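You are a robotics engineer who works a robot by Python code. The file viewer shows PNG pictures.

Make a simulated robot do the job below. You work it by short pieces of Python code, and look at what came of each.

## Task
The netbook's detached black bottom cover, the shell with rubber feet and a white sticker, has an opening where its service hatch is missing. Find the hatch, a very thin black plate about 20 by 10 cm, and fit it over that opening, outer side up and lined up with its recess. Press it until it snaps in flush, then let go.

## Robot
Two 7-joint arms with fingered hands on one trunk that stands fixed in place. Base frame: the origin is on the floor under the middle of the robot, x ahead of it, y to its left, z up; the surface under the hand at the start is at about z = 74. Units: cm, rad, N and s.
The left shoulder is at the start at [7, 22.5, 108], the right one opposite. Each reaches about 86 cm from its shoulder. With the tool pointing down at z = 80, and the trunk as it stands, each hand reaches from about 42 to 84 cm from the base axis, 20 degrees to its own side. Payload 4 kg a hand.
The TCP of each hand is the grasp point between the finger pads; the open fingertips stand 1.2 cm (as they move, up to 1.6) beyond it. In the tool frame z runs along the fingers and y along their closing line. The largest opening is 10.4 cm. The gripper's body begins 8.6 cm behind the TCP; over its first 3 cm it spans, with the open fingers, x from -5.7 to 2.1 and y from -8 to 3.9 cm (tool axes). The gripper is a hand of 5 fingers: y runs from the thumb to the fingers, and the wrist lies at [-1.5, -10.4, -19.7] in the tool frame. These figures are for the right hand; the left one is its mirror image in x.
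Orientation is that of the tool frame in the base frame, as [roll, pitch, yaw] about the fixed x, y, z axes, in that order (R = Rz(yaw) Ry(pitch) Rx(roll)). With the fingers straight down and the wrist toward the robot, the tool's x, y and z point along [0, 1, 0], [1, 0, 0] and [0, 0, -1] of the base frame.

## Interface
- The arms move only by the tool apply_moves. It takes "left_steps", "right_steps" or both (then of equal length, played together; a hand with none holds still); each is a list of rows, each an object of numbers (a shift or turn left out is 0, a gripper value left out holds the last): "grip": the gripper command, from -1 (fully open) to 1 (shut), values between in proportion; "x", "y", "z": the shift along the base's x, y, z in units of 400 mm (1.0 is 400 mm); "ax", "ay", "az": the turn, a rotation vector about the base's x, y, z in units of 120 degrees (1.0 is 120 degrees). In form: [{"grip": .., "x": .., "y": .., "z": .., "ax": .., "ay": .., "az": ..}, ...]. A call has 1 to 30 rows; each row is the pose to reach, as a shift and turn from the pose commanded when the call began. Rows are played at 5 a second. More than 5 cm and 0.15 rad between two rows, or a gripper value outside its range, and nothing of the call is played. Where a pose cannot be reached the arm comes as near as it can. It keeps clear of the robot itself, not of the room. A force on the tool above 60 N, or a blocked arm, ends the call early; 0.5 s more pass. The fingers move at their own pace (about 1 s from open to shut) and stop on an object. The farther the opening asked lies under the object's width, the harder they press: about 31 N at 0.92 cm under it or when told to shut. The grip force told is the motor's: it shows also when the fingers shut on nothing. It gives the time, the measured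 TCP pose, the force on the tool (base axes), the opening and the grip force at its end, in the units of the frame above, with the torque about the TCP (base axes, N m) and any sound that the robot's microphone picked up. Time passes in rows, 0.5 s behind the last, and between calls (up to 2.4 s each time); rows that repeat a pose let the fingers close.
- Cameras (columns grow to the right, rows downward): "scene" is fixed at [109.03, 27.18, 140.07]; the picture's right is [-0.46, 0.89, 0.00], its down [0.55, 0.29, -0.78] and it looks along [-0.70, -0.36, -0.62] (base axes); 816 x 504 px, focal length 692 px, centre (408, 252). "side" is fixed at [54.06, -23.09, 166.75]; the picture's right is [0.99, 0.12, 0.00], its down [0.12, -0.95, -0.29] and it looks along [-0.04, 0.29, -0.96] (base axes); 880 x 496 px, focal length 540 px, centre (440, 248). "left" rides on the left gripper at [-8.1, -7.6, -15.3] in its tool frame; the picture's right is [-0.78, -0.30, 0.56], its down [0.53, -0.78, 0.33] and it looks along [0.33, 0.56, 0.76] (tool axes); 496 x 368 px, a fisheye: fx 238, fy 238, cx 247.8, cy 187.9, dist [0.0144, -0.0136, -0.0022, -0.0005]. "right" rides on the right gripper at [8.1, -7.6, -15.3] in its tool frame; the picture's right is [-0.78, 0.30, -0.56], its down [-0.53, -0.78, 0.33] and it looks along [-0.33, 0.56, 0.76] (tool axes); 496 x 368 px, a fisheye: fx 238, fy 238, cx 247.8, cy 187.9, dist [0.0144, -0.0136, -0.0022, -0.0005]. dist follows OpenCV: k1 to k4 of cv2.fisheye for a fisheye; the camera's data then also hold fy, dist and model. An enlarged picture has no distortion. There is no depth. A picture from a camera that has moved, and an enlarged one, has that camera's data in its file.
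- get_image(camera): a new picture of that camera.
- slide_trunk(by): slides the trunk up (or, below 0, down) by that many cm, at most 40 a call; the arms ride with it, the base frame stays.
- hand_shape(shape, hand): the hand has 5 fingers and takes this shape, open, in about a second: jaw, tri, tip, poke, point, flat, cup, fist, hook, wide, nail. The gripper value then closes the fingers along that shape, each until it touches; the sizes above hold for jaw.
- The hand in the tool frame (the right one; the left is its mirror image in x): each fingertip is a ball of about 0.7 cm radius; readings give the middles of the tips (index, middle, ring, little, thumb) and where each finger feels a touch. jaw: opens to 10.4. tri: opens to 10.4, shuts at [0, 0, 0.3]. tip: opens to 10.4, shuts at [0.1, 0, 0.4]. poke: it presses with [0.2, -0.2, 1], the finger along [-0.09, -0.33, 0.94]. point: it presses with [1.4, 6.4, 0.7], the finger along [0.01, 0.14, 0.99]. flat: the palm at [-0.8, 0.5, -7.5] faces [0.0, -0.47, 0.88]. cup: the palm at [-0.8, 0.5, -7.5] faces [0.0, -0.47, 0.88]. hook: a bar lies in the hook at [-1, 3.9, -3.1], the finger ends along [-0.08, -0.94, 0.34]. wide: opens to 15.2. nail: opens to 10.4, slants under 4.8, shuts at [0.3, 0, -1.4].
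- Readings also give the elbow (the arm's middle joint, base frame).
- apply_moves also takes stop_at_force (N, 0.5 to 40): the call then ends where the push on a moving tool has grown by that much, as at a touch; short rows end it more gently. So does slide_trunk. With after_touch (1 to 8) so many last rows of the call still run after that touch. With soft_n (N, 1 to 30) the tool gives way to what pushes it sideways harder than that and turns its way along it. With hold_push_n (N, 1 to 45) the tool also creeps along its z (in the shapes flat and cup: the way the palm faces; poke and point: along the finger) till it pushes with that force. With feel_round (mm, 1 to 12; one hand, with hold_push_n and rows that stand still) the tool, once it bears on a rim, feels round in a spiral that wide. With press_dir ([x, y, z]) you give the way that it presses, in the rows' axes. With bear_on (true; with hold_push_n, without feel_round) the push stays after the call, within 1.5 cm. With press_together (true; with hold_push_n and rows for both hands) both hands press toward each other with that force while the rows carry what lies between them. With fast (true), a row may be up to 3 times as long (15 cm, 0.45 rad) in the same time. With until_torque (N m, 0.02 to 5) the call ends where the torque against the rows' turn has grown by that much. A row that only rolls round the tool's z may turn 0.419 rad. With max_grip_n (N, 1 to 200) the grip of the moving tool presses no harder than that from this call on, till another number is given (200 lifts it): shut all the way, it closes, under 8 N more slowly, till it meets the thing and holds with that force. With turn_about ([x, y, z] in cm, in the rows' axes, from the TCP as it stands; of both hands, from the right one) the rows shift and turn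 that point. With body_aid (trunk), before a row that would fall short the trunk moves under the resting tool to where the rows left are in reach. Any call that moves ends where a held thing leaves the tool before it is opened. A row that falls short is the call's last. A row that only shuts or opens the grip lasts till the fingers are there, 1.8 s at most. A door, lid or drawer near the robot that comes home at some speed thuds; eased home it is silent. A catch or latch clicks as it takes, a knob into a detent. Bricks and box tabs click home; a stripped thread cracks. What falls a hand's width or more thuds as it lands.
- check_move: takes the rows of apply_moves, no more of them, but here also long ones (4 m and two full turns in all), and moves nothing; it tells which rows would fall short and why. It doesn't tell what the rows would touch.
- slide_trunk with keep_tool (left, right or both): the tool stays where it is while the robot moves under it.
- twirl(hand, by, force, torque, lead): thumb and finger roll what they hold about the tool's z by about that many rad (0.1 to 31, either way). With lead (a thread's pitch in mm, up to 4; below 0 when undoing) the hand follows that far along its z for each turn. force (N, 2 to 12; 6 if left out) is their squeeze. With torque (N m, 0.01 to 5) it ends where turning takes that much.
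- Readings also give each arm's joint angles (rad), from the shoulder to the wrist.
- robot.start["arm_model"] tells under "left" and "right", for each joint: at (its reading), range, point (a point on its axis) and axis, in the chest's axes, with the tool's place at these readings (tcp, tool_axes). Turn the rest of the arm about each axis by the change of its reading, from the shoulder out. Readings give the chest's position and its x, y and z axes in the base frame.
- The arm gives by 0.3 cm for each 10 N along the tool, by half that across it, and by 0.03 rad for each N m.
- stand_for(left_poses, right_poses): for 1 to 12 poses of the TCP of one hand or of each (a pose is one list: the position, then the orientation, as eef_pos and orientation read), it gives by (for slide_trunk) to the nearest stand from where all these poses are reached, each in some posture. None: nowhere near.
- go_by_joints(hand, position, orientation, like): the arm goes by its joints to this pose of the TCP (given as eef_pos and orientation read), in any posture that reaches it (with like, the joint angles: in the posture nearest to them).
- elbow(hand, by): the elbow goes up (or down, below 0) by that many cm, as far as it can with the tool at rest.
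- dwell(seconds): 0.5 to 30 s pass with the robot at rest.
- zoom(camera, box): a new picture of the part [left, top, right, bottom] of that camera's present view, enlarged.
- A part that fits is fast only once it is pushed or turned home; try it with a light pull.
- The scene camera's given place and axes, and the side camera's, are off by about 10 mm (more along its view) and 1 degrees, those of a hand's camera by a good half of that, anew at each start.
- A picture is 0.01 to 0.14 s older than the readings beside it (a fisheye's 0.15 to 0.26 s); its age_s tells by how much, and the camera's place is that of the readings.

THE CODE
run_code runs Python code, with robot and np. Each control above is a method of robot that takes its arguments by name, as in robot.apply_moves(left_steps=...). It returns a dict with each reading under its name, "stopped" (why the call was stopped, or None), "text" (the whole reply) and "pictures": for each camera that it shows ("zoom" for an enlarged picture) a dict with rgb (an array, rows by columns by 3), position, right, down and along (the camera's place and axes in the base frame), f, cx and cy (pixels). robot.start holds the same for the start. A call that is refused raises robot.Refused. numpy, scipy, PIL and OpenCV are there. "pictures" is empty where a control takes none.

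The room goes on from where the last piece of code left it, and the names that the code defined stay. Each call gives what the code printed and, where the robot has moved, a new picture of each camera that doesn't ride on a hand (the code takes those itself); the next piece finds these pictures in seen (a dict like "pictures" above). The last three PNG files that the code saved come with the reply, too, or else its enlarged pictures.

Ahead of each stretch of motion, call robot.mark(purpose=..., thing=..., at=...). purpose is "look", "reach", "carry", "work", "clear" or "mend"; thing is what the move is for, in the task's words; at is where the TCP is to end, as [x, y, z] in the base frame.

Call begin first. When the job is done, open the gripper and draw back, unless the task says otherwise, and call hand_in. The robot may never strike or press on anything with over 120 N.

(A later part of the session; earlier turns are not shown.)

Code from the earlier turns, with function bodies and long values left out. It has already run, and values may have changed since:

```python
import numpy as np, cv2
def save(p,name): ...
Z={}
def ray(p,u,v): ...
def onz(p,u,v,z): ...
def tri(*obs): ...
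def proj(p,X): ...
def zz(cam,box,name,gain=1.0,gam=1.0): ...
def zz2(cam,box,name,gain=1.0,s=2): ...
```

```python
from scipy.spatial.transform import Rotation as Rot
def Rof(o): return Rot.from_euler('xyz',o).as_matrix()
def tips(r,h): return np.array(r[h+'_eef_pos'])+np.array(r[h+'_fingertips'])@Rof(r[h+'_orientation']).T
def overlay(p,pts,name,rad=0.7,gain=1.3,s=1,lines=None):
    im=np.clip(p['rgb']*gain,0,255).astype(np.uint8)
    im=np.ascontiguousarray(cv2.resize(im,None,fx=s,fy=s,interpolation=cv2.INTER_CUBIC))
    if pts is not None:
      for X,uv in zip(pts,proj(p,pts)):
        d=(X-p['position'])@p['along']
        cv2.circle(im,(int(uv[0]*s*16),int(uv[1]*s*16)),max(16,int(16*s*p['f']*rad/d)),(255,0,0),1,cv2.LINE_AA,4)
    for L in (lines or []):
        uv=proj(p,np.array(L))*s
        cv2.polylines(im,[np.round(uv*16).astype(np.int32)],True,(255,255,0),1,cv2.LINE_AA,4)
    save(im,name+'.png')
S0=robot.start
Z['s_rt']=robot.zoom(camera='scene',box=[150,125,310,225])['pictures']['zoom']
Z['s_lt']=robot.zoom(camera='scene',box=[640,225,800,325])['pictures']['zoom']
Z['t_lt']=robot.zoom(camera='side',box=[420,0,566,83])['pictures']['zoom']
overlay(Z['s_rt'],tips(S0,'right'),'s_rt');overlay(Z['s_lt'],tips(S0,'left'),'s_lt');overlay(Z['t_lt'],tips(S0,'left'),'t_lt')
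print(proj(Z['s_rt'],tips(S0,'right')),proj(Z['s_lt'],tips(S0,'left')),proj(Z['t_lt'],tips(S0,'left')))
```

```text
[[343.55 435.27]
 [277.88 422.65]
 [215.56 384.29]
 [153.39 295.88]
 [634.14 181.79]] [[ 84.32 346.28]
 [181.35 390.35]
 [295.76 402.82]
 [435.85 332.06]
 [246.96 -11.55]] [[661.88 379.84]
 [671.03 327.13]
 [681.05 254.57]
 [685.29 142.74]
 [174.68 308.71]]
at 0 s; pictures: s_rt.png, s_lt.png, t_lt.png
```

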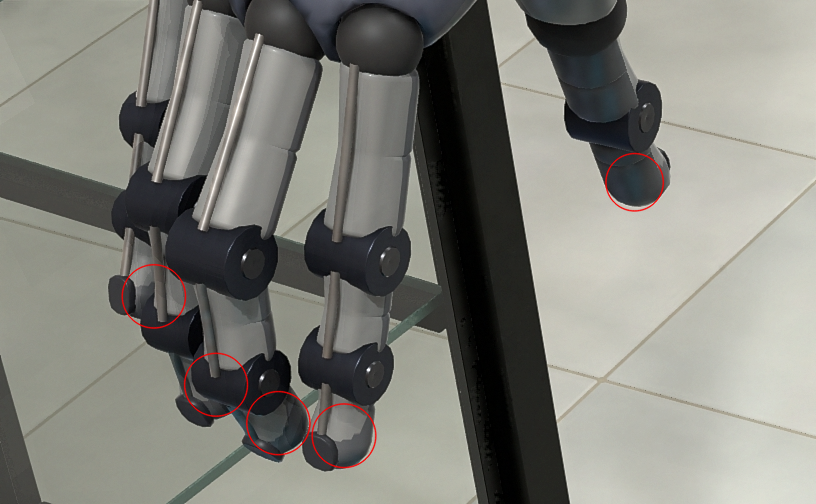

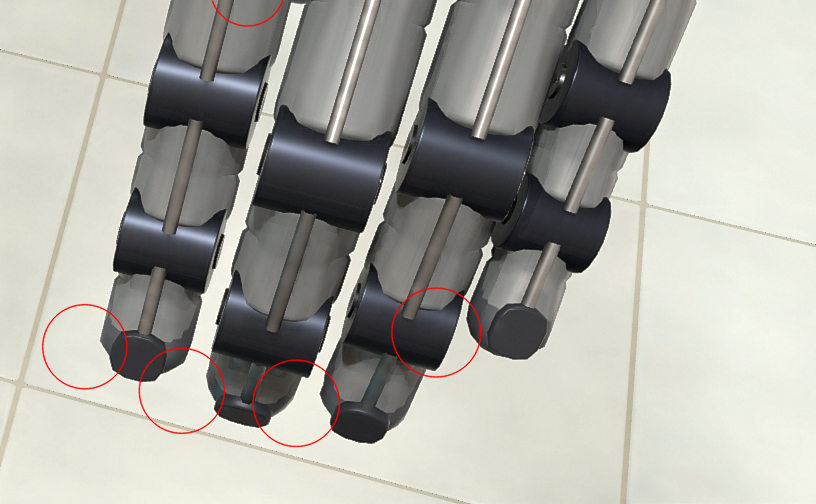

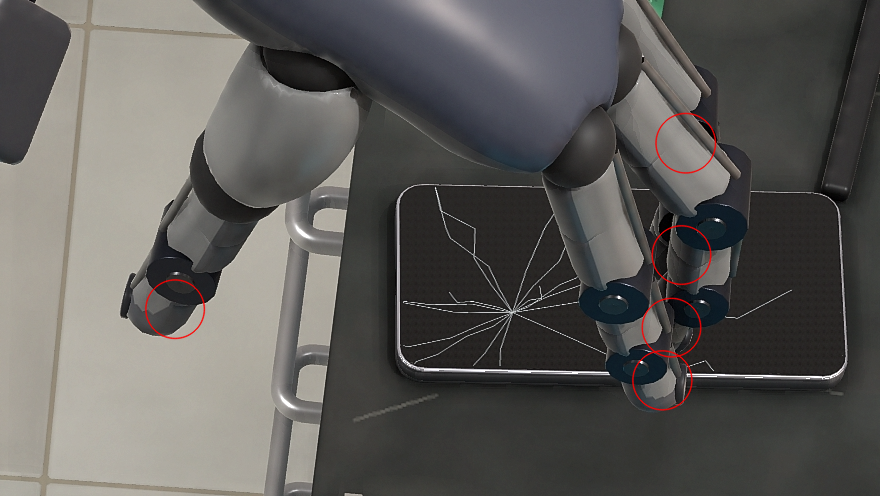

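```python
from scipy.optimize import least_squares
# picture -> camera name
PC={'s_h':'scene','s_c':'scene','s_c2':'scene','a1':'scene','a2':'scene','b1':'scene','b2':'scene','s_rt':'scene','s_lt':'scene',
    't_h':'side','t_c':'side','t_c2':'side','a3':'side','b3':'side','t_lt':'side','l_h':'left','l_h2':'left','l_c':'left','l_c2':'left','r_c':'right','r_c2':'right'}
OBS=[]
def ob(name,*a):
    for pic,u,v in a:
        s=2 if pic in('l_h2','r_c2','l_c2') else 1
        OBS.append((name,pic,(u+0.5)/s,(v+0.5)/s))
ob('hNR',('b1',219,69),('t_h',294,427),('l_h2',963,401))
ob('hFR',('b1',85,303),('t_h',450,439),('l_h2',717,111))
ob('hFL',('b2',442,408),('t_h',489,76))
ob('hNL',('b2',514,127),('t_h',341,66),('l_h2',135,756))
ob('lNR',('b1',260,151),('t_h',337,399),('l_h2',818,355))
ob('lFR',('b1',201,262),('t_h',410,405),('l_h2',710,221))
ob('lFL',('b1',472,358),('t_h',421,298),('l_h2',478,333))
ob('lNL',('b1',522,242),('t_h',350,293),('l_h2',573,467))
ob('probe',('t_h',670,239),('l_h2',69,69))
ob('bFL',('a2',475,470),('a3',502,110),('r_c2',360,204),('l_c2',408,916))
ob('bFR',('a1',415,447),('t_c2',496,345),('r_c2',724,411),('l_c2',596,806))
ob('bNR',('a1',616,206),('a3',199,462),('r_c2',580,624),('l_c2',741,873))
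ob('sNL',('a1',544,178),('t_c2',295,368),('r_c2',642,657),('l_c2',779,850))
ob('sNR',('a1',300,82),('r_c2',843,754),('l_c2',967,760))
ob('sFR',('a1',86,308),('r_c2',951,542),('l_c2',777,700))
ob('oNL',('a2',676,184),('a3',218,72),('r_c2',111,433))
ob('oFL',('s_c',511,441),('a3',804,144),('r_c2',547,19),('l_c2',317,849))
ob('oFR',('s_c',109,252),('t_c',553,435),('l_c2',710,588))
ob('oNR',('s_c',311,54),('r_c2',977,847))
ob('st1',('s_c2',290,365),('t_c2',524,318),('r_c2',706,366))
ob('st2',('s_c2',245,420),('t_c2',581,324),('r_c2',743,315))
ob('st3',('s_c2',113,362),('t_c2',573,440),('r_c2',866,388))
ob('st4',('s_c2',160,309),('t_c2',515,433),('r_c2',835,440))
TR=tips(S0,'right');TL=tips(S0,'left')
KN=[(TR[0],'s_rt',340,437),(TR[4],'s_rt',636,178),(TR[1],'s_rt',275,425),(TL[0],'s_lt',147,331),(TL[1],'s_lt',251,378),(TL[2],'s_lt',366,391),(TL[3],'s_lt',511,313),(TL[4],'t_lt',157,305),(TL[0],'t_lt',652,381)]
CAMS=['scene','side','left','right']
def corr(p,c):
    q=dict(p);R=Rot.from_rotvec(c[3:]).as_matrix()
    q['position']=np.array(p['position'])+c[:3]
    for k in('right','down','along'): q[k]=R@np.array(p[k])
    return q
names=sorted({o[0] for o in OBS})
X0=np.array([tri(*[(Z[o[1]],o[2],o[3]) for o in OBS if o[0]==n])[0] for n in names])
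cov=[n for n in names if n[0] in 'bso']
def res(x):
    cs={c:x[6*i:6*i+6] for i,c in enumerate(CAMS)};X=dict(zip(names,x[25:].reshape(-1,3)));r=[]
    for n,pic,u,v in OBS: r+=list((proj(corr(Z[pic],cs[PC[pic]]),X[n])[0]-[u,v])/(1.0 if PC[pic] in('scene','side') else 0.6))
    for P,pic,u,v in KN: r+=list((proj(corr(Z[pic],cs[PC[pic]]),P)[0]-[u,v])/6)
    for c in CAMS:
        s=1 if c in('scene','side') else 0.55
        r+=list(cs[c][:3]/(0.7*s))+list(cs[c][3:]/(0.011*s))
    for n in cov: r.append((X[n][2]-x[24])/0.05)
    return np.array(r)
sol=least_squares(res,np.r_[np.zeros(24),74,X0.ravel()])
CS={c:sol.x[6*i:6*i+6] for i,c in enumerate(CAMS)};XP=dict(zip(names,sol.x[25:].reshape(-1,3)))
cv_=np.linalg.inv(sol.jac.T@sol.jac);sd=np.sqrt(np.diag(cv_))
print('cost',sol.cost,len(sol.fun))
for c in CAMS: print(c,CS[c][:3],np.degrees(CS[c][3:]))
for i,n in enumerate(names): print(n,XP[n],sd[25+3*i:28+3*i])
print(sol.fun[:2*len(OBS)+2*len(KN)].round(1))
d=lambda a,b:np.linalg.norm(XP[a]-XP[b])
print(d('hNR','hNL'),d('hFR','hFL'),d('hNR','hFR'),d('hNL','hFL'),'|',d('bFL','sFR'),d('sNR','sFR'),d('bNR','bFR'))
```

```text
cost 62.94163021852174 198
scene [-0.43 -1.45 -0.71] [ 0.05 -0.18 -0.64]
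side [ 0.39 -0.09 -0.35] [ 0.18 -0.02  0.06]
left [0.24 0.05 0.05] [ 0.48  0.25 -0.38]
right [-0.78  0.63 -0.02] [ 0.39  0.01 -0.36]
bFL [64.66 -0.98 74.62] [0.12 0.09 0.19]
bFR [ 64.65 -12.12  74.68] [0.13 0.13 0.2 ]
bNR [ 57.03 -12.11  74.68] [0.15 0.12 0.2 ]
hFL [59.11 29.7  75.12] [0.14 0.07 0.19]
hFR [59.02 10.5  74.4 ] [0.13 0.06 0.19]
hNL [51.74 29.74 74.38] [0.15 0.09 0.19]
hNR [51.64 10.55 73.68] [0.15 0.07 0.2 ]
lFL [56.97 17.58 74.49] [0.13 0.06 0.19]
lFR [56.96 12.1  74.24] [0.13 0.06 0.19]
lNL [53.54 17.56 74.12] [0.14 0.06 0.19]
lNR [53.54 12.12 73.94] [0.14 0.07 0.19]
oFL [73.43 -0.91 74.62] [0.11 0.11 0.2 ]
oFR [ 73.38 -25.51  74.72] [0.14 0.18 0.2 ]
oNL [56.34 -0.82 74.64] [0.14 0.09 0.19]
oNR [ 56.24 -25.46  74.69] [0.17 0.17 0.2 ]
probe [68.87 22.52 73.82] [0.13 0.08 0.25]
sFR [ 64.58 -20.47  74.7 ] [0.14 0.16 0.2 ]
sNL [ 57.04 -13.93  74.66] [0.15 0.13 0.2 ]
sNR [ 56.98 -20.41  74.73] [0.16 0.15 0.2 ]
st1 [ 65.67 -10.94  74.67] [0.13 0.13 0.2 ]
st2 [ 67.87 -10.94  74.69] [0.13 0.13 0.2 ]
st3 [ 67.87 -15.4   74.72] [0.13 0.14 0.2 ]
st4 [ 65.66 -15.41  74.7 ] [0.14 0.14 0.2 ]
[ 0.1  0.1  0.2 -0.4  0.3 -0.   0.4 -0.1 -1.2  1.3 -0.7 -0.6 -0.3  0.1 -0.3 -0.8  0.8 -0.1  0.3  0.1  1.1 -0.7  0.3  0.2  0.4 -0.3  0.5 -0.1 -0.5
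 -0.1 -1.3  0.1 -0.8 -0.  -0.8 -0.2 -0.2  0.1 -1.   0.7  0.1 -0.1 -0.   0.5 -0.2  0.   0.2 -0.2  0.2  0.1  0.  -0.7  0.3  0.5 -0.4 -0.2 -1.5 -0.5
  0.3  0.5 -0.2 -0.5  0.1  0.2  0.8 -1.6 -0.5  0.   0.9 -0.2 -1.   0.8  0.3 -0.1  0.2  1.7  1.2 -0.7 -0.9 -1.9  5.4  0.6  0.  -0.2  1.   0.9 -1.
  1.1 -0.2 -0.8  1.2  1.  -2.1  1.5  0.8 -0.6  0.4 -0.9  1.3  0.3 -0.1 -1.1 -0.3  0.3  0.1 -1.  -0.8 -0.1  0.4  0.8 -0.8  1.  -0.3  0.1  0.   0.4
  0.   0.1  0.2 -0.1  0.3 -0.6  0.6  0.4  0.1  0.1 -0.2  0.2  0.1 -0.1 -0.4  0.4 -0.6  0.7 -1.1 -0.3 -0.6  0.1 -0.1  0.6 -1.3 -0.2  0.8 -0.8 -0.1
 -1.   0.4 -0.9  0.1  0.8 -0.7  0.3 -0.2  0.1 -0.2  1.   0.4  0.1 -0.7 -0.6]
19.200881392458804 19.21319098049623 7.414320404631128 7.407166862299632 | 19.488675820515834 7.608284186845578 7.6171337739011085
at 0 s; pictures: none, as the robot has not moved
```

```python
sc=corr(S0['pictures']['scene'],CS['scene']); sdn=corr(S0['pictures']['side'],CS['side'])
print('post foot',onz(sc,268,292,0), 'post at z74',onz(sc,268,292,74))
print('mat corner', tri((corr(Z['t_h'],CS['side']),394,438),(corr(Z['l_h2'],CS['left']),806/2,208/2),(corr(Z['b1'],CS['scene']),128,216)))
print('scratch', tri((corr(Z['t_h'],CS['side']),524,291),(corr(Z['l_h2'],CS['left']),138/2,100/2)) , tri((corr(Z['t_h'],CS['side']),591,304),(corr(Z['l_h2'],CS['left']),258/2,96/2)))
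print('scratch2', tri((corr(Z['t_h'],CS['side']),524,291),(corr(Z['l_h2'],CS['left']),315/2,198/2),(corr(Z['s_h'],CS['scene']),293,392)))
print('probe at edge', tri((corr(Z['t_h'],CS['side']),480,248.5),(corr(Z['l_h2'],CS['left']),296/2,307/2),(corr(Z['s_h'],CS['scene']),369,350)))
hx=(XP['hFR']+XP['hFL']-XP['hNR']-XP['hNL']);hy=(XP['hNL']+XP['hFL']-XP['hNR']-XP['hFR'])
hy/=np.linalg.norm(hy);hx-=hy*(hx@hy);hx/=np.linalg.norm(hx);hn=np.cross(hx,hy)
HC=(XP['hFR']+XP['hFL']+XP['hNR']+XP['hNL'])/4
print(HC,hx.round(4),hy.round(4),hn.round(4))
Rg=np.stack([hy,hx,-hn],1)
R0=np.array([[0,1,0],[1,0,0],[0,0,-1.]])
def row(dp,rv=(0,0,0),g=None):
    r=dict(x=dp[0]/40,y=dp[1]/40,z=dp[2]/40,ax=rv[0]/(2*np.pi/3),ay=rv[1]/(2*np.pi/3),az=rv[2]/(2*np.pi/3))
    r={k:float(v) for k,v in r.items()}
    if g is not None: r['grip']=float(g)
    return r
PL=np.array(S0['left_eef_pos']);RL=Rof(S0['left_orientation'])
G=HC-1.9*hy+0.9*hn
rv=Rot.from_matrix(Rg@RL.T).as_rotvec()
print(robot.check_move(left_steps=[row(G+4*hn-PL,rv),row(G-PL,rv),row(G+[0,0,4]-PL),row(np.array([60.8,-12.6,79])-PL),row(np.array([60.8,-12.6,75.7])-PL)],right_steps=[row([0,-14,0])]*5)['text'])
zz('scene',[0,0,330,320],'room',1.5)
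```

```text
post foot [-11.25 -82.43   0.  ] post at z74 [ 52.39 -25.    74.  ]
mat corner (array([56.38, 10.39, 74.08]), [np.float64(0.04561826062790987), np.float64(0.046362602432598), np.float64(0.041068481644530724)])
scratch (array([63.42, 19.41, 77.07]), [np.float64(2.486372389269368), np.float64(2.486372389269382)]) (array([65.23, 18.61, 73.78]), [np.float64(0.008062037363247463), np.float64(0.008062037363231796)])
scratch2 (array([61.96, 18.91, 73.77]), [np.float64(0.025039774588864524), np.float64(0.03947264625535973), np.float64(0.03644470646191409)])
probe at edge (array([59.59, 20.73, 74.19]), [np.float64(0.030134573392769162), np.float64(0.03772872738939874), np.float64(0.00990185954011706)])
[55.38 20.12 74.39] [ 1.   -0.01  0.1 ] [0.   1.   0.04] [-0.1  -0.04  0.99]
every row is in reach
left fingertips at the last pose, as now bent (base frame): [[66.6, -13.2, 75.4], [66.7, -11.5, 75.3], [66.8, -9.8, 75.7], [66.5, -8.3, 77.6], [54.9, -12.6, 75.5]]
right fingertips at the last pose, as now bent (base frame): [[63.0, -34.6, 96.0], [63.1, -36.3, 95.9], [63.1, -38.0, 96.3], [62.9, -39.5, 98.2], [51.3, -35.2, 96.1]]
at 0 s; pictures: scene, side, room.png
```

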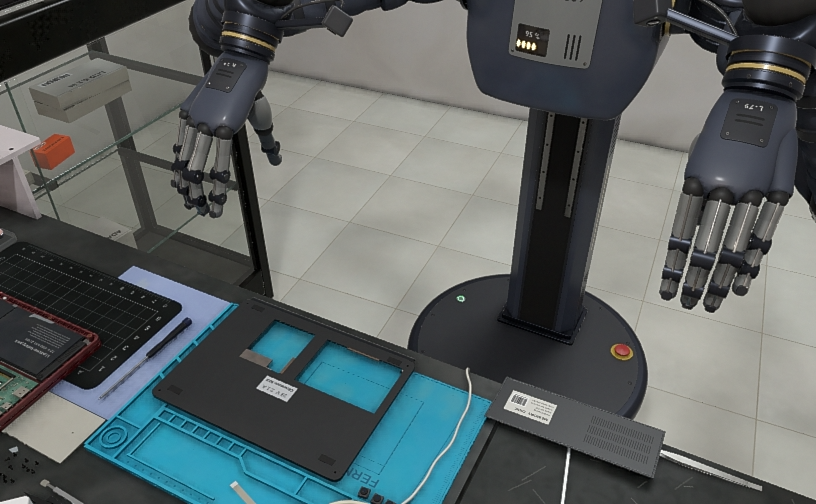

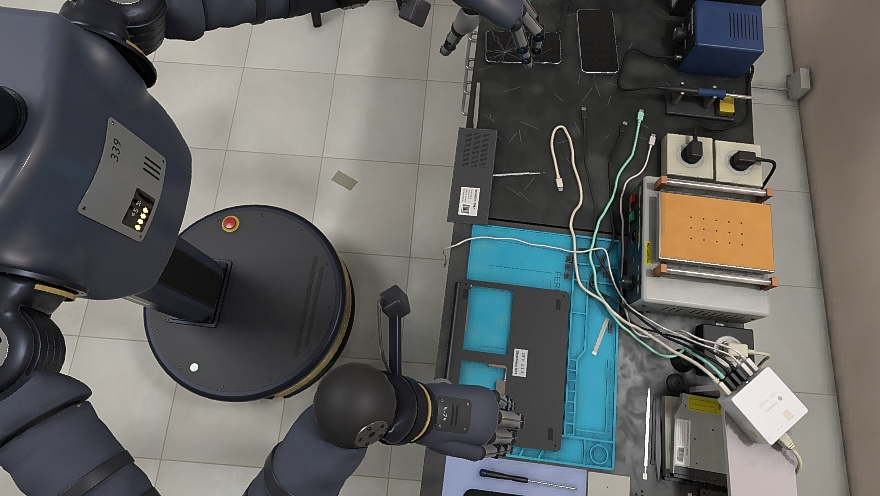

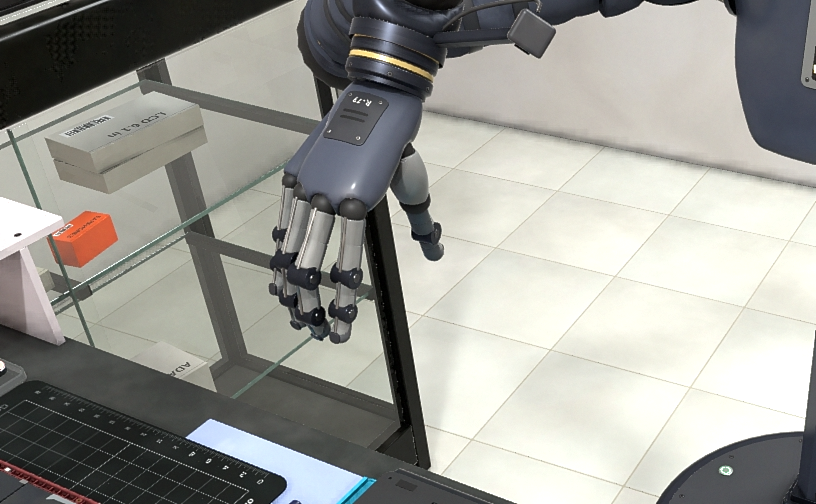

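```python
CMD={'left':[np.array(S0['left_eef_pos']),Rof(S0['left_orientation'])],'right':[np.array(S0['right_eef_pos']),Rof(S0['right_orientation'])]}
def ease(t): return t*t*(3-2*t)
def gof(w): return 1-2*w/10.4
def line(h,P,R=None,n=10,g0=None,g1=None):
    p0,r0=CMD[h]; R=r0 if R is None else R
    rv=Rot.from_matrix(R@r0.T).as_rotvec()
    out=[]
    for i in range(1,n+1):
        s=ease(i/n)
        out.append(row((np.array(P)-p0)*s,rv*s,None if g1 is None else g0+(g1-g0)*s))
    return out
def show(r,hs=('left',)):
    print('t',r['time'],'stopped',r['stopped'])
    for h in hs:
        for k in r:
            if k.startswith(h+'_'): print(' ',k,r[k])
    ex=[k for k in r if not k.startswith(('left_','right_')) and k not in('text','pictures','time','stopped','chest axes')]
    print({k:r[k] for k in ex})
def play(left=None,right=None,**kw):
    global LAST
    a={}
    if left: a['left_steps']=left
    if right: a['right_steps']=right
    r=robot.apply_moves(**a,**kw); LAST=r
    for h,rows in(('left',left),('right',right)):
        if not rows: continue
        if r['stopped'] or 'hold_push_n' in kw:
            CMD[h]=[np.array(r[h+'_eef_pos']),Rof(r[h+'_orientation'])]
        else:
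            w=rows[-1]
            CMD[h]=[CMD[h][0]+40*np.array([w['x'],w['y'],w['z']]),Rot.from_rotvec(2*np.pi/3*np.array([w['ax'],w['ay'],w['az']])).as_matrix()@CMD[h][1]]
    return r
G=HC-1.95*hy+0.9*hn
robot.mark(purpose='reach',thing='service hatch',at=[float(v) for v in G])
r=robot.hand_shape(shape='tri',hand='left'); print(r['left_fingertips'],r['left_finger_gap'])
r=play(line('left',G+2.5*hn,Rg,11,-1,gof(8.8)),line('right',CMD['right'][0]+[0,-14,0],None,11))
print(r['text']); print(CMD['left'][0]); print(tips(r,'left'))
```

```text
[[-0.84, 5.78, 0.25], [0.88, 5.97, 0.39], [2.48, -0.87, -5.12], [3.58, -0.89, -5.54], [0.01, -5.92, 0.27]] 10.2
time: 3.6
left_eef_pos: [55.03, 17.9, 77.81]
left_orientation: [3.049, -0.035, 1.571]
left_ft_force: [-0.1, 0.0, -0.6]
left_moment: [0.02, -0.02, -0.03]
left_finger_gap: 9.16
left_finger_force: 0.1
left_shape: tri
left_fingertips: [[-0.82, 4.95, 0.58], [0.94, 5.07, 0.39], [2.47, -0.65, -5.62], [3.61, -0.84, -6.18], [-0.04, -4.96, 0.42]]
left_joint angles: [0.623, 0.658, -0.768, 2.009, 0.349, -1.468, 0.845]
left_elbow: [23.81, 41.65, 86.91]
right_eef_pos: [57.23, -35.15, 96.25]
right_orientation: [3.141, -0.001, 1.572]
right_ft_force: [0.0, -0.2, -0.7]
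right_moment: [0.02, 0.02, -0.03]
right_finger_gap: 10.35
right_finger_force: 0.0
right_shape: jaw
right_fingertips: [[0.62, 5.75, 0.29], [-1.11, 5.92, 0.4], [-2.81, 5.88, -0.07], [-4.24, 5.75, -1.9], [-0.06, -5.94, 0.23]]
right_joint angles: [1.175, 1.096, -0.799, 1.796, -2.018, 1.464, -2.594]
right_elbow: [22.41, -51.29, 102.91]
left joints allow a turn about the tool's z of: [3.84, -0.873]
right joints allow a turn about the tool's z of: [2.793, -0.349]
trunk travel left (down, up): [-57.5, 36.5]
chest position: [0.09, -0.08, 108.1]
chest axes: [[1.0, 0.0, -0.0003], [0.0, 1.0, 0.0], [0.0003, 0.0, 1.0]]
[55.03 18.05 77.7 ]
[[60.01 17.09 77.66]
 [60.11 18.84 77.92]
 [53.86 20.17 83.43]
 [53.62 21.29 84.01]
 [50.13 17.89 76.93]]
at 4 s; pictures: scene, side
```

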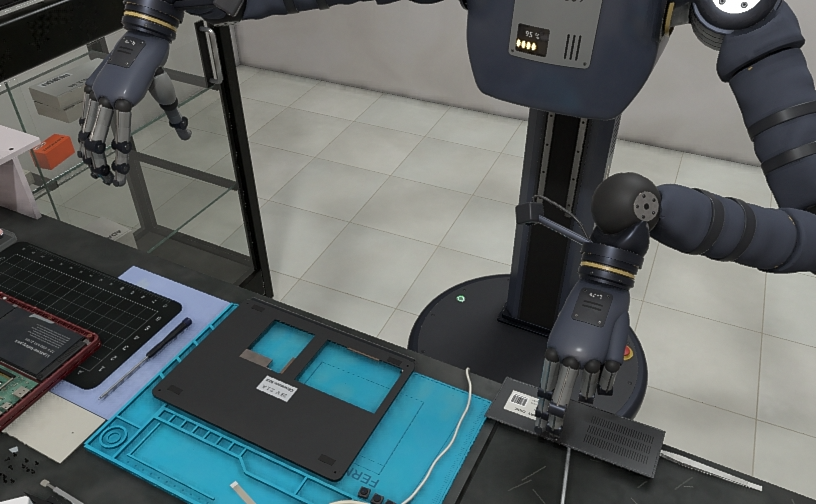

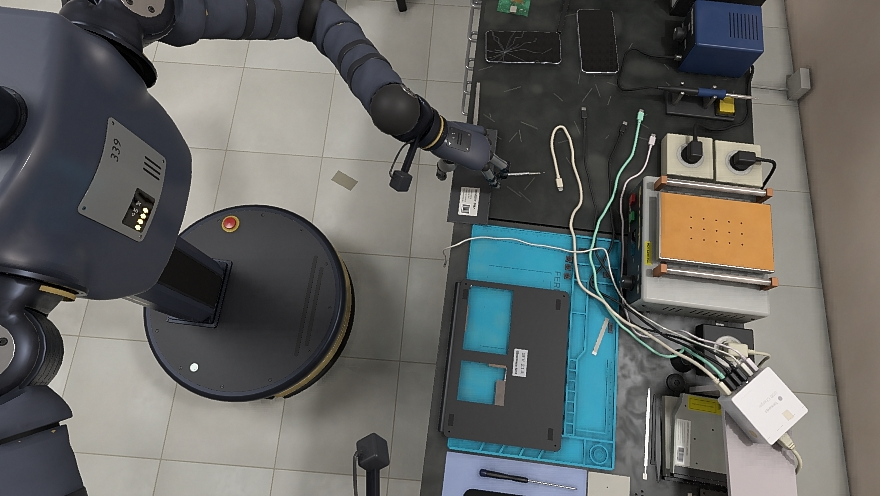

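```python
R1=LAST
Z['s1']=robot.zoom(camera='scene',box=[490,370,626,454])['pictures']['zoom']
Z['t1']=robot.zoom(camera='side',box=[410,140,556,223])['pictures']['zoom']
Z['l1']=robot.zoom(camera='left',box=[170,120,400,350])['pictures']['zoom']
HQ=[XP[k] for k in('hNR','hFR','hFL','hNL')]
T1=tips(R1,'left')[[0,1,4]]
overlay(corr(Z['s1'],CS['scene']),T1,'s1',lines=[HQ],gain=1.6)
overlay(corr(Z['t1'],CS['side']),T1,'t1',lines=[HQ],gain=1.6)
overlay(Z['l1'],T1,'l1',s=2,gain=1.6)
print(proj(corr(Z['s1'],CS['scene']),T1),proj(corr(Z['t1'],CS['side']),T1),proj(Z['l1'],T1)*2)
```

```text
[[295.72 330.83]
 [389.28 361.91]
 [489.45   5.24]] [[529.75 272.1 ]
 [539.29 215.54]
 [204.69 221.01]] [[277.05 236.34]
 [226.23 263.66]
 [373.03 605.95]]
at 4 s; pictures: s1.png, t1.png, l1.png
```

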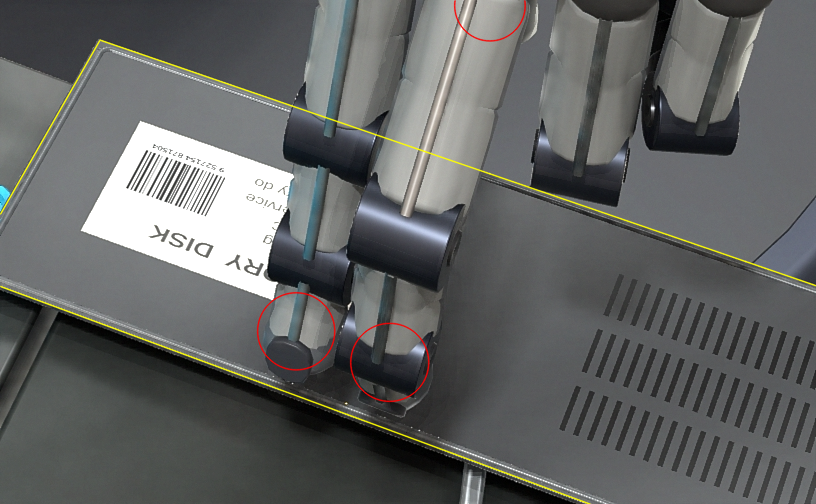

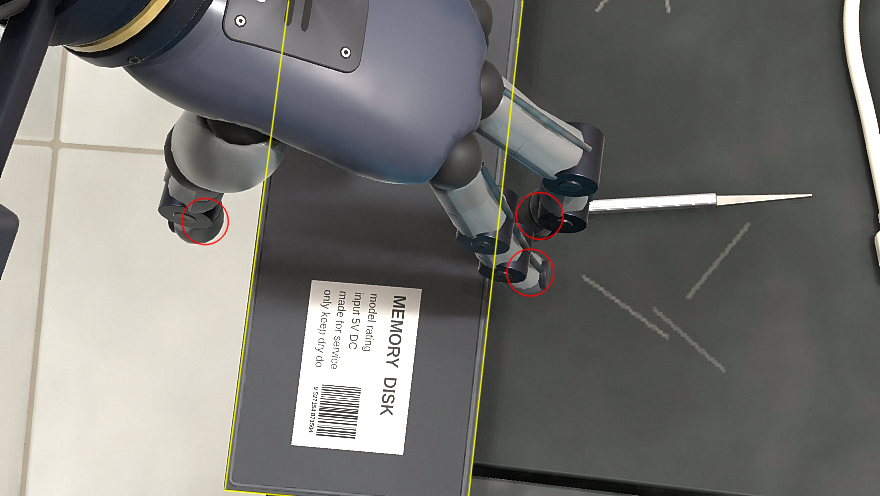

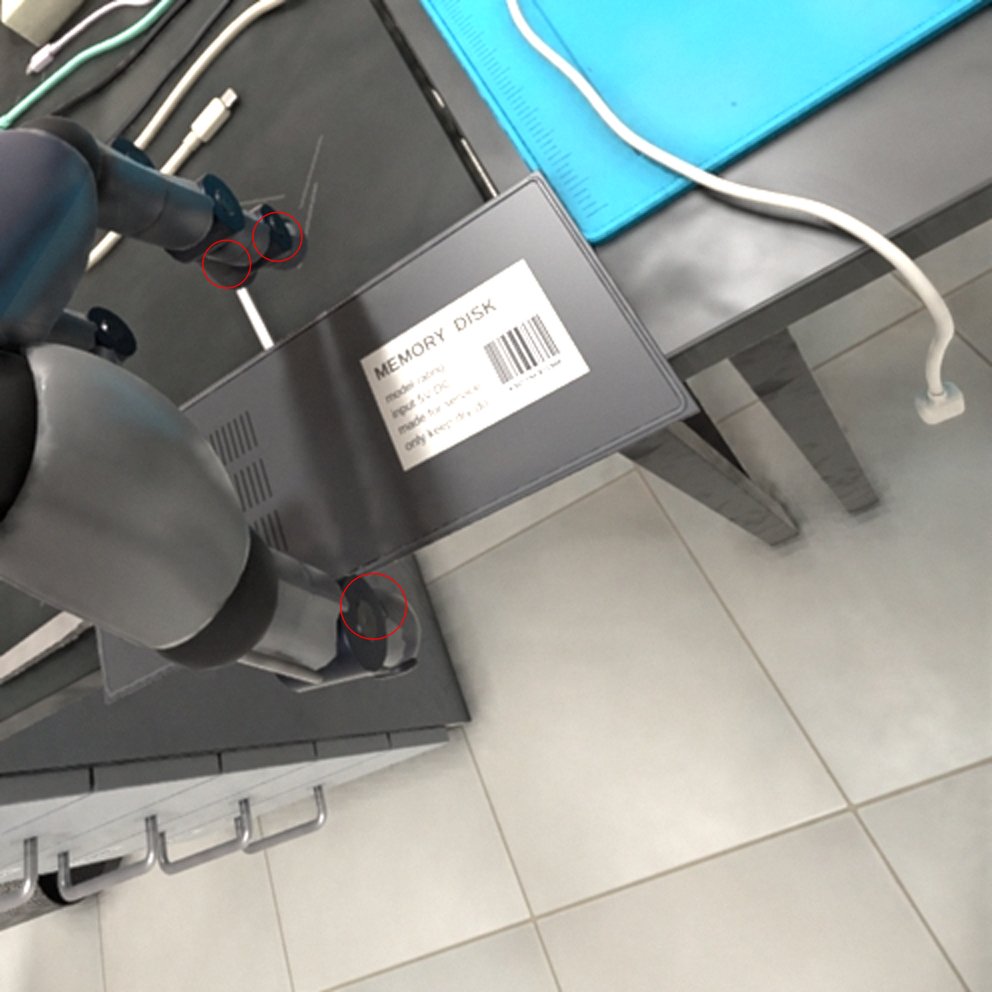

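```python
Z['l1a']=robot.zoom(camera='left',box=[220,165,275,220])['pictures']['zoom']
Z['l1b']=robot.zoom(camera='left',box=[235,245,300,310])['pictures']['zoom']
overlay(Z['l1a'],T1,'l1a',s=2,gain=2.2);overlay(Z['l1b'],T1,'l1b',s=2,gain=2.2)
print(proj(Z['l1a'],T1)*2,proj(Z['l1b'],T1)*2)
a=cv2.resize(np.clip(Z['s1']['rgb'][260:440,230:470]*2.2,0,255).astype(np.uint8),None,fx=4,fy=4,interpolation=cv2.INTER_CUBIC)
b=cv2.resize(np.clip(Z['t1']['rgb'][170:310,140:620]*2.2,0,255).astype(np.uint8),None,fx=2,fy=2,interpolation=cv2.INTER_CUBIC)
save(np.vstack([a,b]),'crop.png')
```

```text
[[ 376.76  326.2 ]
 [ 124.55  461.81]
 [ 853.13 2160.69]] [[ 112.92 -820.96]
 [ -93.75 -709.84]
 [ 503.27  682.29]]
at 4 s; pictures: l1a.png, l1b.png, crop.png
```

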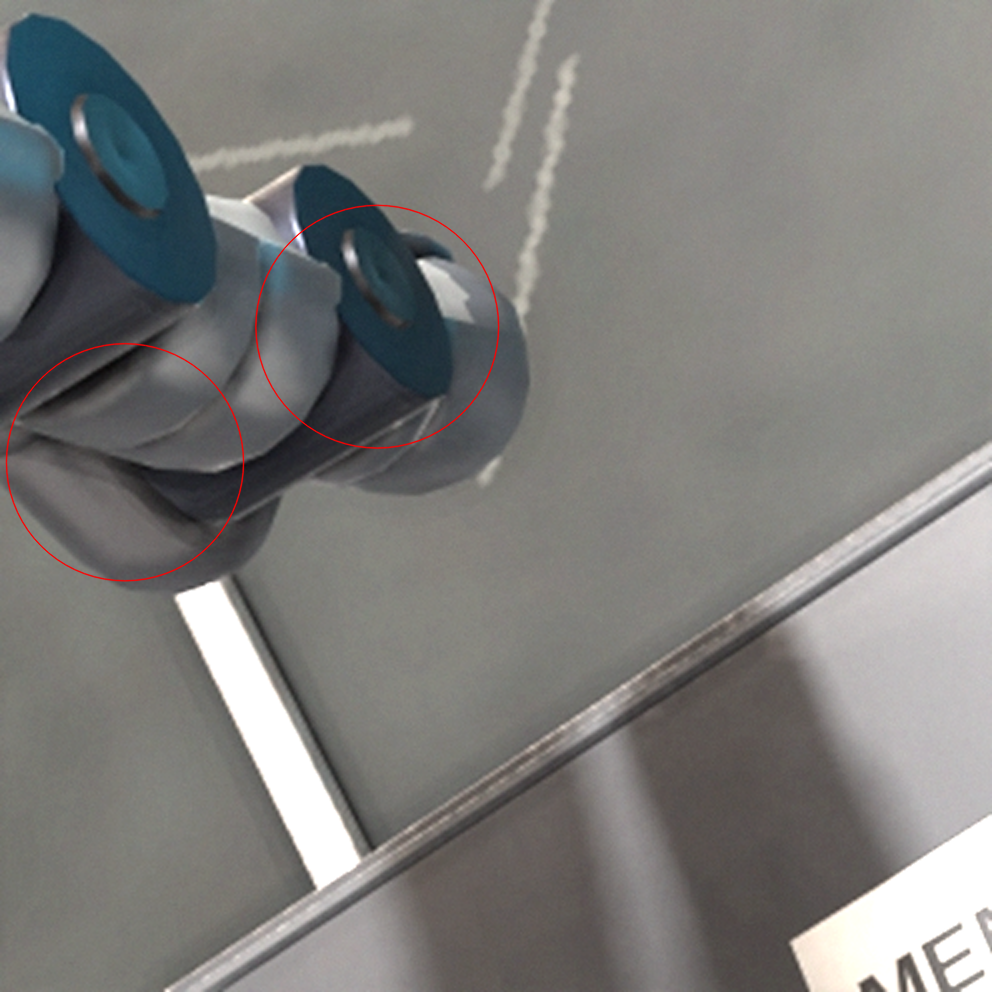

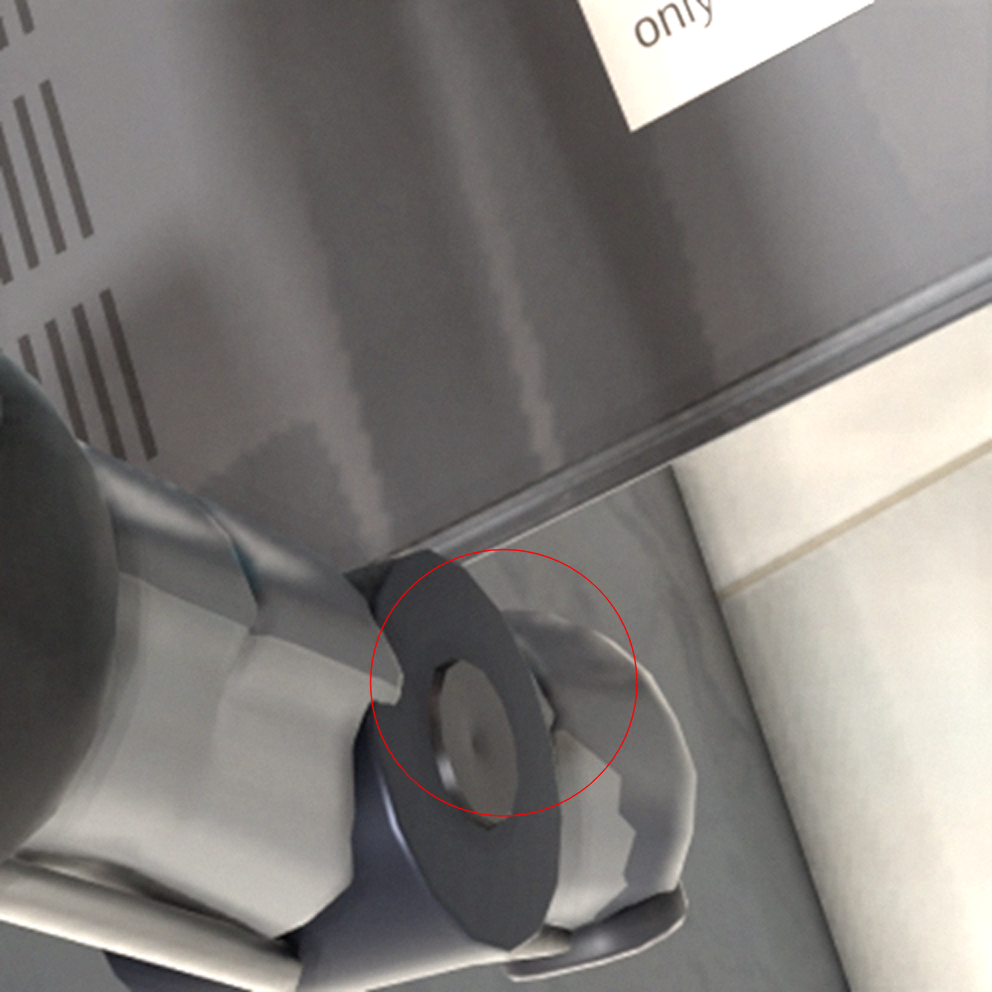

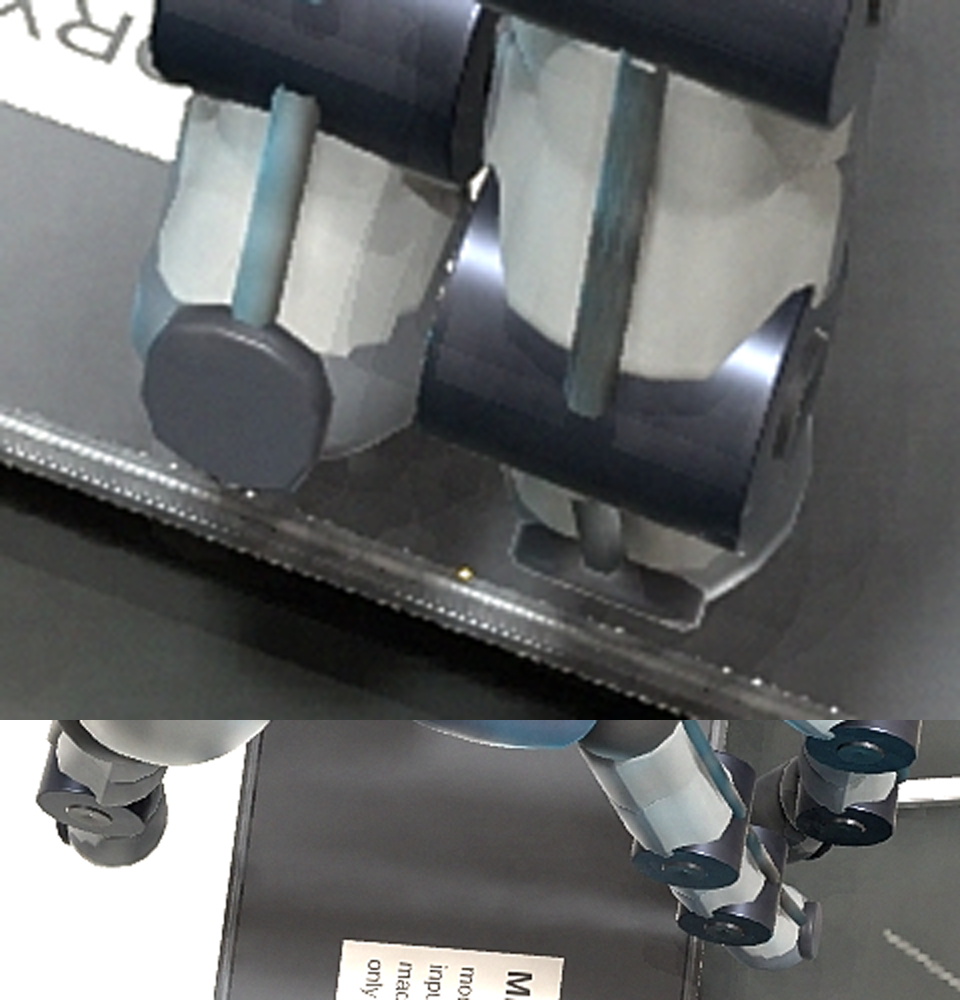

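```python
PR={k:(Rof(S0[PC[k]+'_orientation']) if PC[k] in('left','right') else np.eye(3)) for k in PC}
def reg(name,cam,r):
    PC[name]=cam; PR[name]=Rof(r[cam+'_orientation']) if cam in('left','right') else np.eye(3)
for n,c in[('s1','scene'),('t1','side'),('l1','left'),('l1a','left'),('l1b','left')]: reg(n,c,R1)
def cp(name,cs=None):
    c=(cs or CS2)[PC[name]];R=PR[name]
    return corr(Z[name],np.r_[R@c[:3],R@c[3:]])
def ob2(name,pic,u,v,s=1): OBS.append((name,pic,(u+0.5)/s,(v+0.5)/s))
OBS[:]=[o for o in OBS if not(o[0]=='oFL' and o[1]=='s_c')]
for n,u,v in[('hNR',699,412),('hFR',538,171),('lNR',590,372),('lFR',525,259),('lFL',360,360),('lNL',405,471),('hNL',107,703)]: ob2(n,'l1',u,v,2)
ob2('lFL','l1a',789,941,2);ob2('lNL','l1b',631,132,2)
ob2('scr','l1a',413,125,2);ob2('scr','l_h2',258,96,2);ob2('scr','t_h',591,304);ob2('scr','t1',688,297)
KN2=[(k[0],k[1],k[2],k[3],7) for k in KN]+[(T1[0],'s1',300.2,338.7,4),(T1[1],'s1',394.5,373,5),(T1[2],'t1',198.5,220,3),(T1[0],'t1',524,271.5,3),(T1[1],'t1',539,214,4),(T1[0],'l1a',202.5,185,7),(T1[1],'l1a',81.5,235,9),(T1[2],'l1b',272,385,10)]
def BA(extra=None):
    global CS2,XP,sol2
    names=sorted({o[0] for o in OBS})
    X0=np.array([tri(*[(Z[o[1]],o[2],o[3]) for o in OBS if o[0]==n])[0] for n in names])
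    def res(x):
        cs={c:x[6*i:6*i+6] for i,c in enumerate(CAMS)};X=dict(zip(names,x[25:].reshape(-1,3)));r=[]
        P={k:cp(k,cs) for k in PC}
        for n,pic,u,v in OBS: r+=list((proj(P[pic],X[n])[0]-[u,v])/max(0.6,P[pic]['f']*(0.0004 if PC[pic] in('scene','side') else 0.0015)))
        for Q,pic,u,v,s in KN2: r+=list((proj(P[pic],Q)[0]-[u,v])/s)
        for c in CAMS:
            s=1 if c in('scene','side') else 0.55
            r+=list(cs[c][:3]/(0.8*s))+list(cs[c][3:]/(0.011*s))
        for n in cov: r.append((X[n][2]-x[24])/0.04)
        return np.array(r)
    sol2=least_squares(res,np.r_[np.zeros(24),74.6,X0.ravel()],loss='soft_l1',f_scale=2)
    CS2={c:sol2.x[6*i:6*i+6] for i,c in enumerate(CAMS)};XP=dict(zip(names,sol2.x[25:].reshape(-1,3)))
    sd=np.sqrt(np.diag(np.linalg.inv(sol2.jac.T@sol2.jac)))
    print('cost',sol2.cost,len(sol2.fun))
    for c in CAMS: print(c,CS2[c][:3],np.degrees(CS2[c][3:]))
    for i,n in enumerate(names): print(n,XP[n],sd[25+3*i:28+3*i])
    print(sol2.fun[2*len(OBS)-26:2*len(OBS)+2*len(KN2)].round(1))
BA()
```

```text
cost 54.68493923907581 238
scene [-0.57 -1.06 -0.91] [-0.24 -0.12 -0.38]
side [ 0.27  0.3  -0.37] [-0.03 -0.24  0.19]
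left [-0.02  0.14 -0.11] [-0.09  0.39  0.16]
right [ 0.68 -0.55 -0.22] [0.01 0.31 0.22]
bFL [64.81 -0.98 74.99] [0.06 0.05 0.09]
bFR [ 64.83 -12.07  75.03] [0.08 0.07 0.09]
bNR [ 57.25 -12.09  75.04] [0.08 0.06 0.1 ]
hFL [59.22 29.51 75.37] [0.06 0.05 0.08]
hFR [59.18 10.44 74.72] [0.05 0.04 0.07]
hNL [51.86 29.52 74.6 ] [0.06 0.06 0.07]
hNR [51.81 10.45 73.96] [0.05 0.04 0.08]
lFL [57.13 17.44 74.79] [0.05 0.04 0.07]
lFR [57.13 11.99 74.55] [0.05 0.04 0.07]
lNL [53.71 17.43 74.45] [0.05 0.04 0.07]
lNR [53.7  12.01 74.22] [0.05 0.04 0.08]
oFL [73.51 -0.91 75.04] [0.07 0.07 0.1 ]
oFR [ 73.57 -25.37  75.13] [0.1  0.11 0.11]
oNL [56.52 -0.85 75.01] [0.07 0.05 0.09]
oNR [ 56.47 -25.43  75.06] [0.12 0.1  0.1 ]
probe [68.95 22.43 74.07] [0.07 0.09 0.18]
sFR [ 64.78 -20.41  75.07] [0.1  0.09 0.1 ]
sNL [ 57.24 -13.92  75.03] [0.09 0.07 0.1 ]
sNR [ 57.22 -20.37  75.08] [0.1  0.08 0.1 ]
scr [65.35 18.47 74.12] [0.06 0.05 0.09]
st1 [ 65.84 -10.9   75.03] [0.08 0.07 0.09]
st2 [ 68.04 -10.88  75.04] [0.08 0.07 0.09]
st3 [ 68.05 -15.32  75.07] [0.09 0.08 0.1 ]
st4 [ 65.84 -15.33  75.06] [0.09 0.08 0.1 ]
[ 0.4 -0.6 -0.2 -0.3  0.2 -0.3 -1.   0.7 -0.4  0.4 -0.1 -0.2 -0.6  0.3 -0.1  0.6  0.7  0.5 -0.4  0.8  0.3 -1.1 -0.3  0.   0.3  0.2  1.1 -0.3  0.6
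 -0.3  0.8 -0.3  0.2  0.7 -0.3  0.3  0.2  0.1  0.2  0.7  0.1 -0.  -0.7 -0.3  0.2 -0.5  0.1 -1.   0.4 -0.1  0.4  0.3 -1.   0.4  0.4 -0.9 -0.2  1.3
 -0.  -2.8]
at 4 s; pictures: none, as the robot has not moved
```

```python
hx=(XP['hFR']+XP['hFL']-XP['hNR']-XP['hNL']);hy=(XP['hNL']+XP['hFL']-XP['hNR']-XP['hFR'])
hy/=np.linalg.norm(hy);hx-=hy*(hx@hy);hx/=np.linalg.norm(hx);hn=np.cross(hx,hy)
HC=(XP['hFR']+XP['hFL']+XP['hNR']+XP['hNL'])/4
Rg=np.stack([hy,hx,-hn],1)
G=HC-1.8*hy+0.62*hn
print(HC,G,Rot.from_matrix(Rg).as_euler('xyz').round(4), CMD['left'][0]-np.array(R1['left_eef_pos']))
robot.mark(purpose='reach',thing='service hatch',at=[float(v) for v in G])
r=play(line('left',G+[0,0.08,-0.05],Rg,5,gof(8.8),gof(8.4)),stop_at_force=4)
show(r);R2=r;T2=tips(r,'left')[[0,1,4]]
print('tips in hatch frame',(T2-HC)@np.stack([hx,hy,hn],1))
Z['s2']=robot.zoom(camera='scene',box=[490,385,626,469])['pictures']['zoom'];reg('s2','scene',r)
Z['t2']=robot.zoom(camera='side',box=[410,140,556,223])['pictures']['zoom'];reg('t2','side',r)
Z['l2']=robot.zoom(camera='left',box=[215,160,345,310])['pictures']['zoom'];reg('l2','left',r)
HQ=[XP[k] for k in('hNR','hFR','hFL','hNL')]
for n,s in(('s2',1),('t2',1),('l2',2)): overlay(cp(n),T2,n,lines=[HQ],gain=1.8,s=s)
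```

```text
[55.52 19.98 74.66] [55.45 18.16 75.22] [ 3.04 -0.03  1.57] [ 0.    0.15 -0.11]
t 5.3 stopped None
  left_eef_pos [55.52, 18.2, 75.3]
  left_orientation [3.036, -0.032, 1.571]
  left_ft_force [0.5, 1.2, -0.1]
  left_moment [0.0, 0.02, 0.03]
  left_finger_gap 8.43
  left_finger_force 0.0
  left_shape tri
  left_fingertips [[-0.87, 5.1, 0.37], [0.8, 4.93, 0.4], [2.53, -0.64, -5.49], [3.58, -0.85, -6.19], [-0.08, -4.99, 0.37]]
  left_joint angles [0.578, 0.66, -0.778, 1.967, 0.305, -1.382, 0.852]
  left_elbow [22.85, 41.27, 86.22]
{"left joints allow a turn about the tool's z of": [3.84, -1.396], 'trunk travel left (down, up)': [-57.5, 36.5], 'chest position': [0.07, -0.09, 108.1]}
tips in hatch frame [[ 5.18 -2.62  0.33]
 [ 5.01 -0.95  0.3 ]
 [-4.91 -1.85  0.31]]
at 5 s; pictures: scene, side, s2.png, t2.png, l2.png
```

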